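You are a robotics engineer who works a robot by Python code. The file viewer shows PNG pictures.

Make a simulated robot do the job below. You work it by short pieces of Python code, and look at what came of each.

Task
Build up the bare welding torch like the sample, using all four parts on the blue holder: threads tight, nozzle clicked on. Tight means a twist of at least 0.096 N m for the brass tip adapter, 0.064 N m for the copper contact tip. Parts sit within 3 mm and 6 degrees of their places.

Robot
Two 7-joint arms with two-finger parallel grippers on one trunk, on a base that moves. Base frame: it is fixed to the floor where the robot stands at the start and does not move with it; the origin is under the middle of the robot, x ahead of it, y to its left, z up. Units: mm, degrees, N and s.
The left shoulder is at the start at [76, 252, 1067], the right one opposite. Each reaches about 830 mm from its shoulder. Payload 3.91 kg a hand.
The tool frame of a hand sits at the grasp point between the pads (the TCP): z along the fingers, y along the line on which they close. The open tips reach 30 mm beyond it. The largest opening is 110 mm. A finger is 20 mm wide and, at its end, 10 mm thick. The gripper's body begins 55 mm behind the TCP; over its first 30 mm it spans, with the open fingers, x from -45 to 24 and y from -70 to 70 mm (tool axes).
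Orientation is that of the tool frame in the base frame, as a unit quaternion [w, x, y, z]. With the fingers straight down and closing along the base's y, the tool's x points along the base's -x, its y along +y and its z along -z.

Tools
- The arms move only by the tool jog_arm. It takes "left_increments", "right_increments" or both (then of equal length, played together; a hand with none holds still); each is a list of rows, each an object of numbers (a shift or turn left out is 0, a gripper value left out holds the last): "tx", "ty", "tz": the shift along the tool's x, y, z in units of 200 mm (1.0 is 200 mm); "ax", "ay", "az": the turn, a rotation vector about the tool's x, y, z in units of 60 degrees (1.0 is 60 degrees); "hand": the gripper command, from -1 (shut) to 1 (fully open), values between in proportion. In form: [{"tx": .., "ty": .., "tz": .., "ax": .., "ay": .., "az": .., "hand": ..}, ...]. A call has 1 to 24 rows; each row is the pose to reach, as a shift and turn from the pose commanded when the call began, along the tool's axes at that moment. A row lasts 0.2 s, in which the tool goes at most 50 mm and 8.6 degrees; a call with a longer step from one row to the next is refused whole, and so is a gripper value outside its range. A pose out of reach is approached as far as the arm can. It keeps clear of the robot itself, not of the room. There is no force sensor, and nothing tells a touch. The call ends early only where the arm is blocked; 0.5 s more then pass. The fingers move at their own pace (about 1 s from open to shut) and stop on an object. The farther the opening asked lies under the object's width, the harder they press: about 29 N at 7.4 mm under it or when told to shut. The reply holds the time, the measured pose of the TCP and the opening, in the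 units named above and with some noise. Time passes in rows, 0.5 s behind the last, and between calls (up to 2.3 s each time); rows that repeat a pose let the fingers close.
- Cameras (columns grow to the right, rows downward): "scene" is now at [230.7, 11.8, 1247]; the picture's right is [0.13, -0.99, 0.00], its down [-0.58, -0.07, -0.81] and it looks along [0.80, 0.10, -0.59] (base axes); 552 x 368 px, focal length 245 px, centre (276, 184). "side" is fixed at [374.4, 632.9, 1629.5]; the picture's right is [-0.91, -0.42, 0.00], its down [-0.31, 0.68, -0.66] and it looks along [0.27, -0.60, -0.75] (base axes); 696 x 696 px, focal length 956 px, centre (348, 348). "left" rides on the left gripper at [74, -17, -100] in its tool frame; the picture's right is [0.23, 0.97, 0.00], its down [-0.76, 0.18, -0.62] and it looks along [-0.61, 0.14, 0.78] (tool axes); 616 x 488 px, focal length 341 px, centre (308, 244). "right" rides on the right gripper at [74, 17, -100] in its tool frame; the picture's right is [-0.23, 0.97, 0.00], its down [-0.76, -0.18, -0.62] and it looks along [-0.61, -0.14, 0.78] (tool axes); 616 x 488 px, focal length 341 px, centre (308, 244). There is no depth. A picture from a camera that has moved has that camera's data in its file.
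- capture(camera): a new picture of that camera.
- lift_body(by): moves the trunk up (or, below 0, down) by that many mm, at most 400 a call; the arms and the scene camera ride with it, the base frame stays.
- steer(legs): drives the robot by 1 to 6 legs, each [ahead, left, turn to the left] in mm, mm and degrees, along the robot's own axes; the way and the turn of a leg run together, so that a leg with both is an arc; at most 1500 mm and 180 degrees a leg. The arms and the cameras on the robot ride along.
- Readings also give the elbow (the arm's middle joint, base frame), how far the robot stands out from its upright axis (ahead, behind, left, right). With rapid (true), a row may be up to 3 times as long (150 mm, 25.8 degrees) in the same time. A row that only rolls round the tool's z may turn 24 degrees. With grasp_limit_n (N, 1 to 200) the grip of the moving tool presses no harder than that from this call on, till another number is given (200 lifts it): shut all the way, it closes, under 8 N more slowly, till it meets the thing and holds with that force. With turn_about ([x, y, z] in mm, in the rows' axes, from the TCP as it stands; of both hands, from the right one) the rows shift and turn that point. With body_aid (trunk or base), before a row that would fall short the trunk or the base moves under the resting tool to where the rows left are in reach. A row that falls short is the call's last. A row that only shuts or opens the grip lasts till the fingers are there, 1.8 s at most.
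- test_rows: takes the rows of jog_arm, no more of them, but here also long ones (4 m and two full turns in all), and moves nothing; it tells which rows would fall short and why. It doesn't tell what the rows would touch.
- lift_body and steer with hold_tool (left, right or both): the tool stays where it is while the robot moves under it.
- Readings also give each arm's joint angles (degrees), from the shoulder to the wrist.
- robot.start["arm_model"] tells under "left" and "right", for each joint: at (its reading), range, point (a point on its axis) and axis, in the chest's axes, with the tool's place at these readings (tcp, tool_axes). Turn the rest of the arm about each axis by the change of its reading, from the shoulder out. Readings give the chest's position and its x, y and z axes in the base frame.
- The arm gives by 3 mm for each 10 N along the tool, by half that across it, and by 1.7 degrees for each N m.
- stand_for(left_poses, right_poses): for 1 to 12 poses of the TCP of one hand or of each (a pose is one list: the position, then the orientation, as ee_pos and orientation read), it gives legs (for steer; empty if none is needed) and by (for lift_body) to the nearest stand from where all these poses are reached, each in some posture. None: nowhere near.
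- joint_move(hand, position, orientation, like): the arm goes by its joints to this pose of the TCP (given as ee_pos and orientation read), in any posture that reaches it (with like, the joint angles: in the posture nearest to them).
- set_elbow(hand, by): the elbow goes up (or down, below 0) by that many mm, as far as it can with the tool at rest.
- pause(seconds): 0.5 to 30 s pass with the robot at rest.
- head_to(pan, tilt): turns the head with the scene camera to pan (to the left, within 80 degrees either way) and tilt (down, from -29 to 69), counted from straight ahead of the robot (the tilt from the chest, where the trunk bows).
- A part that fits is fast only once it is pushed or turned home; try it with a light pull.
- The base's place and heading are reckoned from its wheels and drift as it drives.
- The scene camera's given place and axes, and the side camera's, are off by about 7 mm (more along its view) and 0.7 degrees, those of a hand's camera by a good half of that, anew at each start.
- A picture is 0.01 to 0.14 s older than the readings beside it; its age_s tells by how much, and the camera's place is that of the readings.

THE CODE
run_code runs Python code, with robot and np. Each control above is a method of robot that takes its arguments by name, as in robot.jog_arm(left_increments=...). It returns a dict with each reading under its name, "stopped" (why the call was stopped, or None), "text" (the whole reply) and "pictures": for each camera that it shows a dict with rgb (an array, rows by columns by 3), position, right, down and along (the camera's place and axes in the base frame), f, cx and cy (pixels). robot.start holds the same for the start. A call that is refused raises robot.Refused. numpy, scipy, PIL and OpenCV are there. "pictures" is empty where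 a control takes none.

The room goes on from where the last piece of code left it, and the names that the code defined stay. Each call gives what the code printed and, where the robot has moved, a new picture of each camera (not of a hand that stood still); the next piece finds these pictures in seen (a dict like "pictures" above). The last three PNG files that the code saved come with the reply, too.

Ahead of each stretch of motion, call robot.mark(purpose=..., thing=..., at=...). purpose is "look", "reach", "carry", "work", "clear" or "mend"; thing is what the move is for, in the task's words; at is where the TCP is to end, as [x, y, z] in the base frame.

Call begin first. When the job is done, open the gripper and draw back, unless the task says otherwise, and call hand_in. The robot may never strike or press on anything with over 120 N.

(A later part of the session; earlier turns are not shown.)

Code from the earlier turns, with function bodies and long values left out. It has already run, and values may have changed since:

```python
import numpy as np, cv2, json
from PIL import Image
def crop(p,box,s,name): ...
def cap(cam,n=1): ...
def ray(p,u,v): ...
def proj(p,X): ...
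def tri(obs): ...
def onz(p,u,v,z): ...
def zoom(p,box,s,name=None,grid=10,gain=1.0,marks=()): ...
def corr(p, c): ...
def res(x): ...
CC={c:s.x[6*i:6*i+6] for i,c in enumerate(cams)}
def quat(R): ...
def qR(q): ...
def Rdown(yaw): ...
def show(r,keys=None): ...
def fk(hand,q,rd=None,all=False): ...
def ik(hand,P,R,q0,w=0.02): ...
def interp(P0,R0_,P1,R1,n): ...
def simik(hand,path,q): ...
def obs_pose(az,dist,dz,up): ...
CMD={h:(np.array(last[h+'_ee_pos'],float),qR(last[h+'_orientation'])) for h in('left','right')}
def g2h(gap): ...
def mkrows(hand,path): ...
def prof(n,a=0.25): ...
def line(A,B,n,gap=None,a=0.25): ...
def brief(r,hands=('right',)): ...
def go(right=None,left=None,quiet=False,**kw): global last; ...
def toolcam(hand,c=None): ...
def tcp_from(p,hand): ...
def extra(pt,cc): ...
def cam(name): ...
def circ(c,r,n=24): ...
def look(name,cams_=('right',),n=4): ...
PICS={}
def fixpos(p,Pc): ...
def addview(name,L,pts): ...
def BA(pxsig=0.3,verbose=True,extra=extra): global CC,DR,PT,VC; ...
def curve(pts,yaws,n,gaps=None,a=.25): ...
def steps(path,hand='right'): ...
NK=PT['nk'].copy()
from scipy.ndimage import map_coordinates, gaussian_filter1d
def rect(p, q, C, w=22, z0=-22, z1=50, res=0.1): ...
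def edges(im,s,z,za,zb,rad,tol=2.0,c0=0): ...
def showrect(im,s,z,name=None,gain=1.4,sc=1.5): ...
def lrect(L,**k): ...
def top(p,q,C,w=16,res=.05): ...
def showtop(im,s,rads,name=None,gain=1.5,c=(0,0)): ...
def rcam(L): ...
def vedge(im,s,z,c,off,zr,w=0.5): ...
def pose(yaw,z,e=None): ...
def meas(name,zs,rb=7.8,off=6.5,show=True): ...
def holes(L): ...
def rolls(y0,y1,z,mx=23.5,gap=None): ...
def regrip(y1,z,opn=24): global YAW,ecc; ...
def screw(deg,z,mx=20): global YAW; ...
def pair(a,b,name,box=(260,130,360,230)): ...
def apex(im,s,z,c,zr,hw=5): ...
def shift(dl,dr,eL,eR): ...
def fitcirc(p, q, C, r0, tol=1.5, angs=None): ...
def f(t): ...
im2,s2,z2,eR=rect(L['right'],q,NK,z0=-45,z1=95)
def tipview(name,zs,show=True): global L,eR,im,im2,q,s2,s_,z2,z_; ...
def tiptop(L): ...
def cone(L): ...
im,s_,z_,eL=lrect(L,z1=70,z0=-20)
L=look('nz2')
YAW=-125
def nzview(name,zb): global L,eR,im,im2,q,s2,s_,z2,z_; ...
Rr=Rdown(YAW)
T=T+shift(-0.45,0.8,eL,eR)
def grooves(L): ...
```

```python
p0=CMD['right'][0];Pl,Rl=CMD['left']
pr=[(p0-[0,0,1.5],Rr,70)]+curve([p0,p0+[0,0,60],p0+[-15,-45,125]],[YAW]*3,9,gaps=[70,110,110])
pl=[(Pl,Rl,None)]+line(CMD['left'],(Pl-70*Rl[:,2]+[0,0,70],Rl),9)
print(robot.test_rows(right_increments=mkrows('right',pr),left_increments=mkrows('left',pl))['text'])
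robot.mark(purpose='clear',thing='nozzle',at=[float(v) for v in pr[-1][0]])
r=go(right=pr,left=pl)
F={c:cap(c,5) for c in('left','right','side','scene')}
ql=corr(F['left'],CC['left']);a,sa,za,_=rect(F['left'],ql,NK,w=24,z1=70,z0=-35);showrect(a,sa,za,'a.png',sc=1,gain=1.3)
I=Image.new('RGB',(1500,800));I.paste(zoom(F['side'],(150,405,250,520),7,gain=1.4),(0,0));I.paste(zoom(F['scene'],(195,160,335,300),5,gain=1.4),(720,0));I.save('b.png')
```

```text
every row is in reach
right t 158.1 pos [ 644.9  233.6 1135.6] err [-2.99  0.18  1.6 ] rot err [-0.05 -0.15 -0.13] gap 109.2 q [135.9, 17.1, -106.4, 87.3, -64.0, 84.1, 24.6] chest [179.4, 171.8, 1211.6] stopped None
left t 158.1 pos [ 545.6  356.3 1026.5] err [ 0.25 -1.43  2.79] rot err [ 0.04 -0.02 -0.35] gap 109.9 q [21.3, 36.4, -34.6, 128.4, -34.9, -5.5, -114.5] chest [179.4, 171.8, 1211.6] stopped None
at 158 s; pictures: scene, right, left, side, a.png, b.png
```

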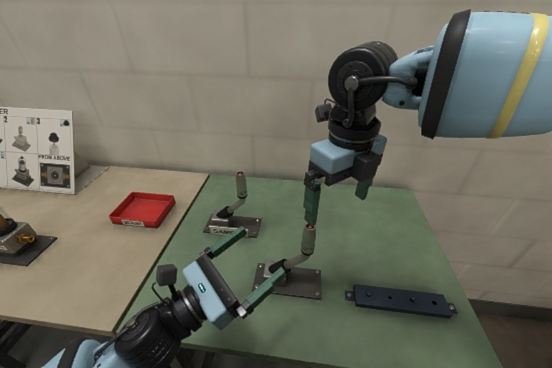

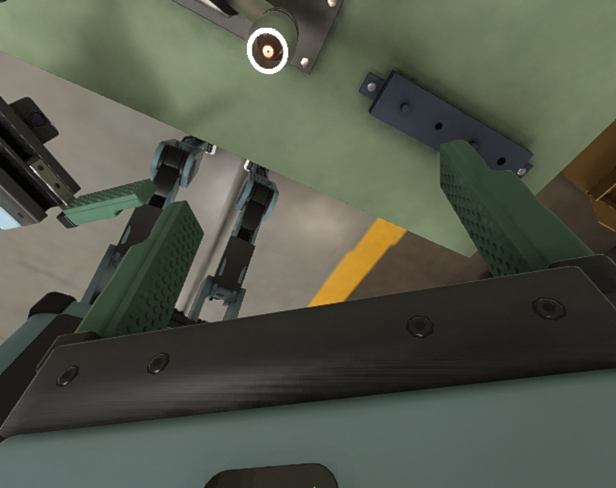

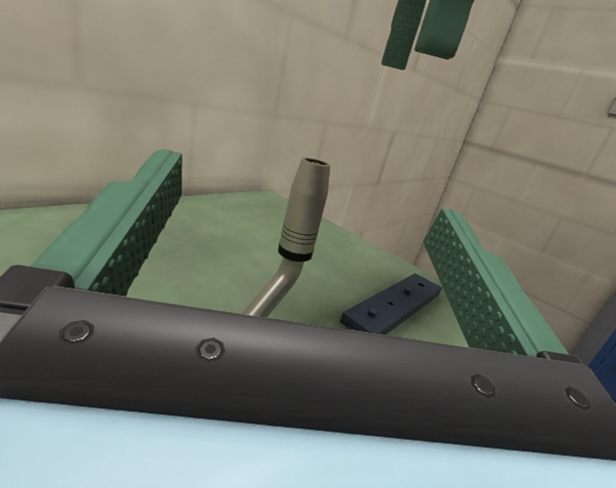

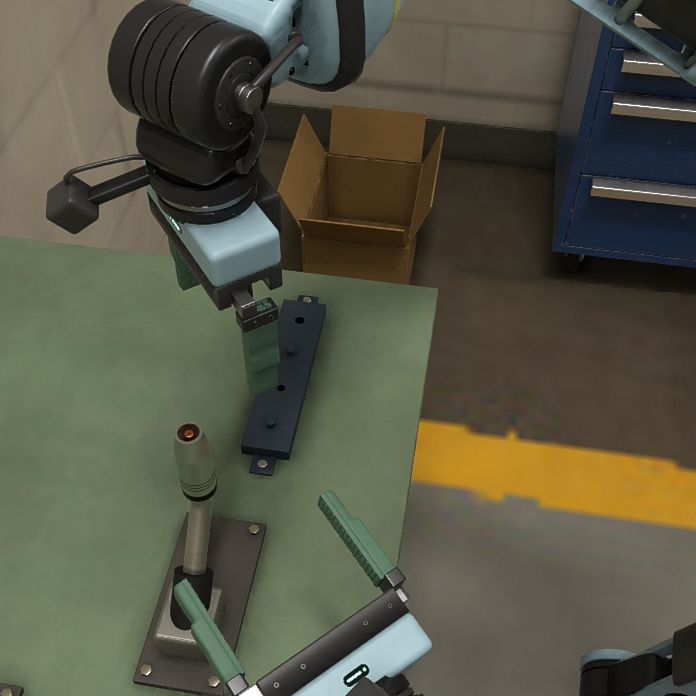

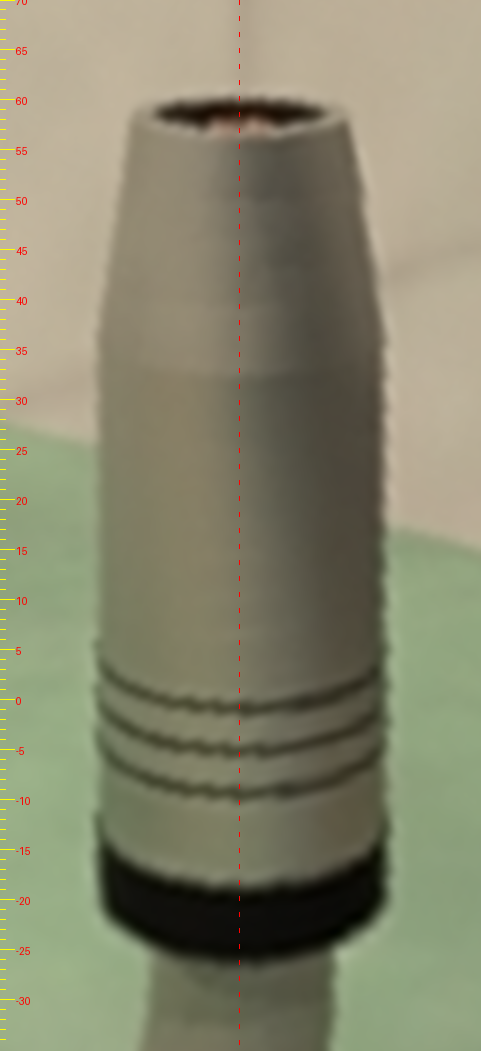

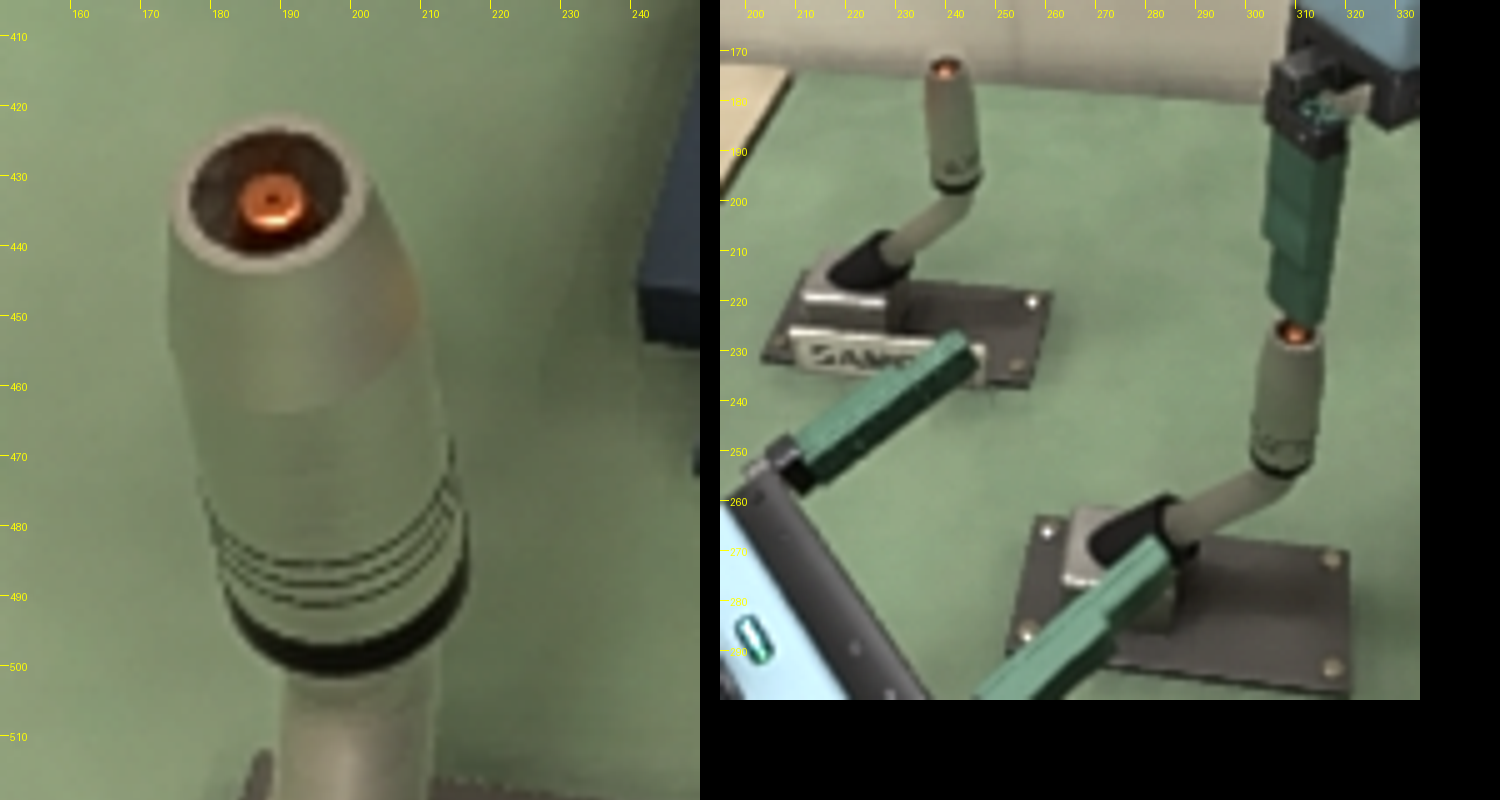

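Request:
hand_in()

```text
Handed in.
```

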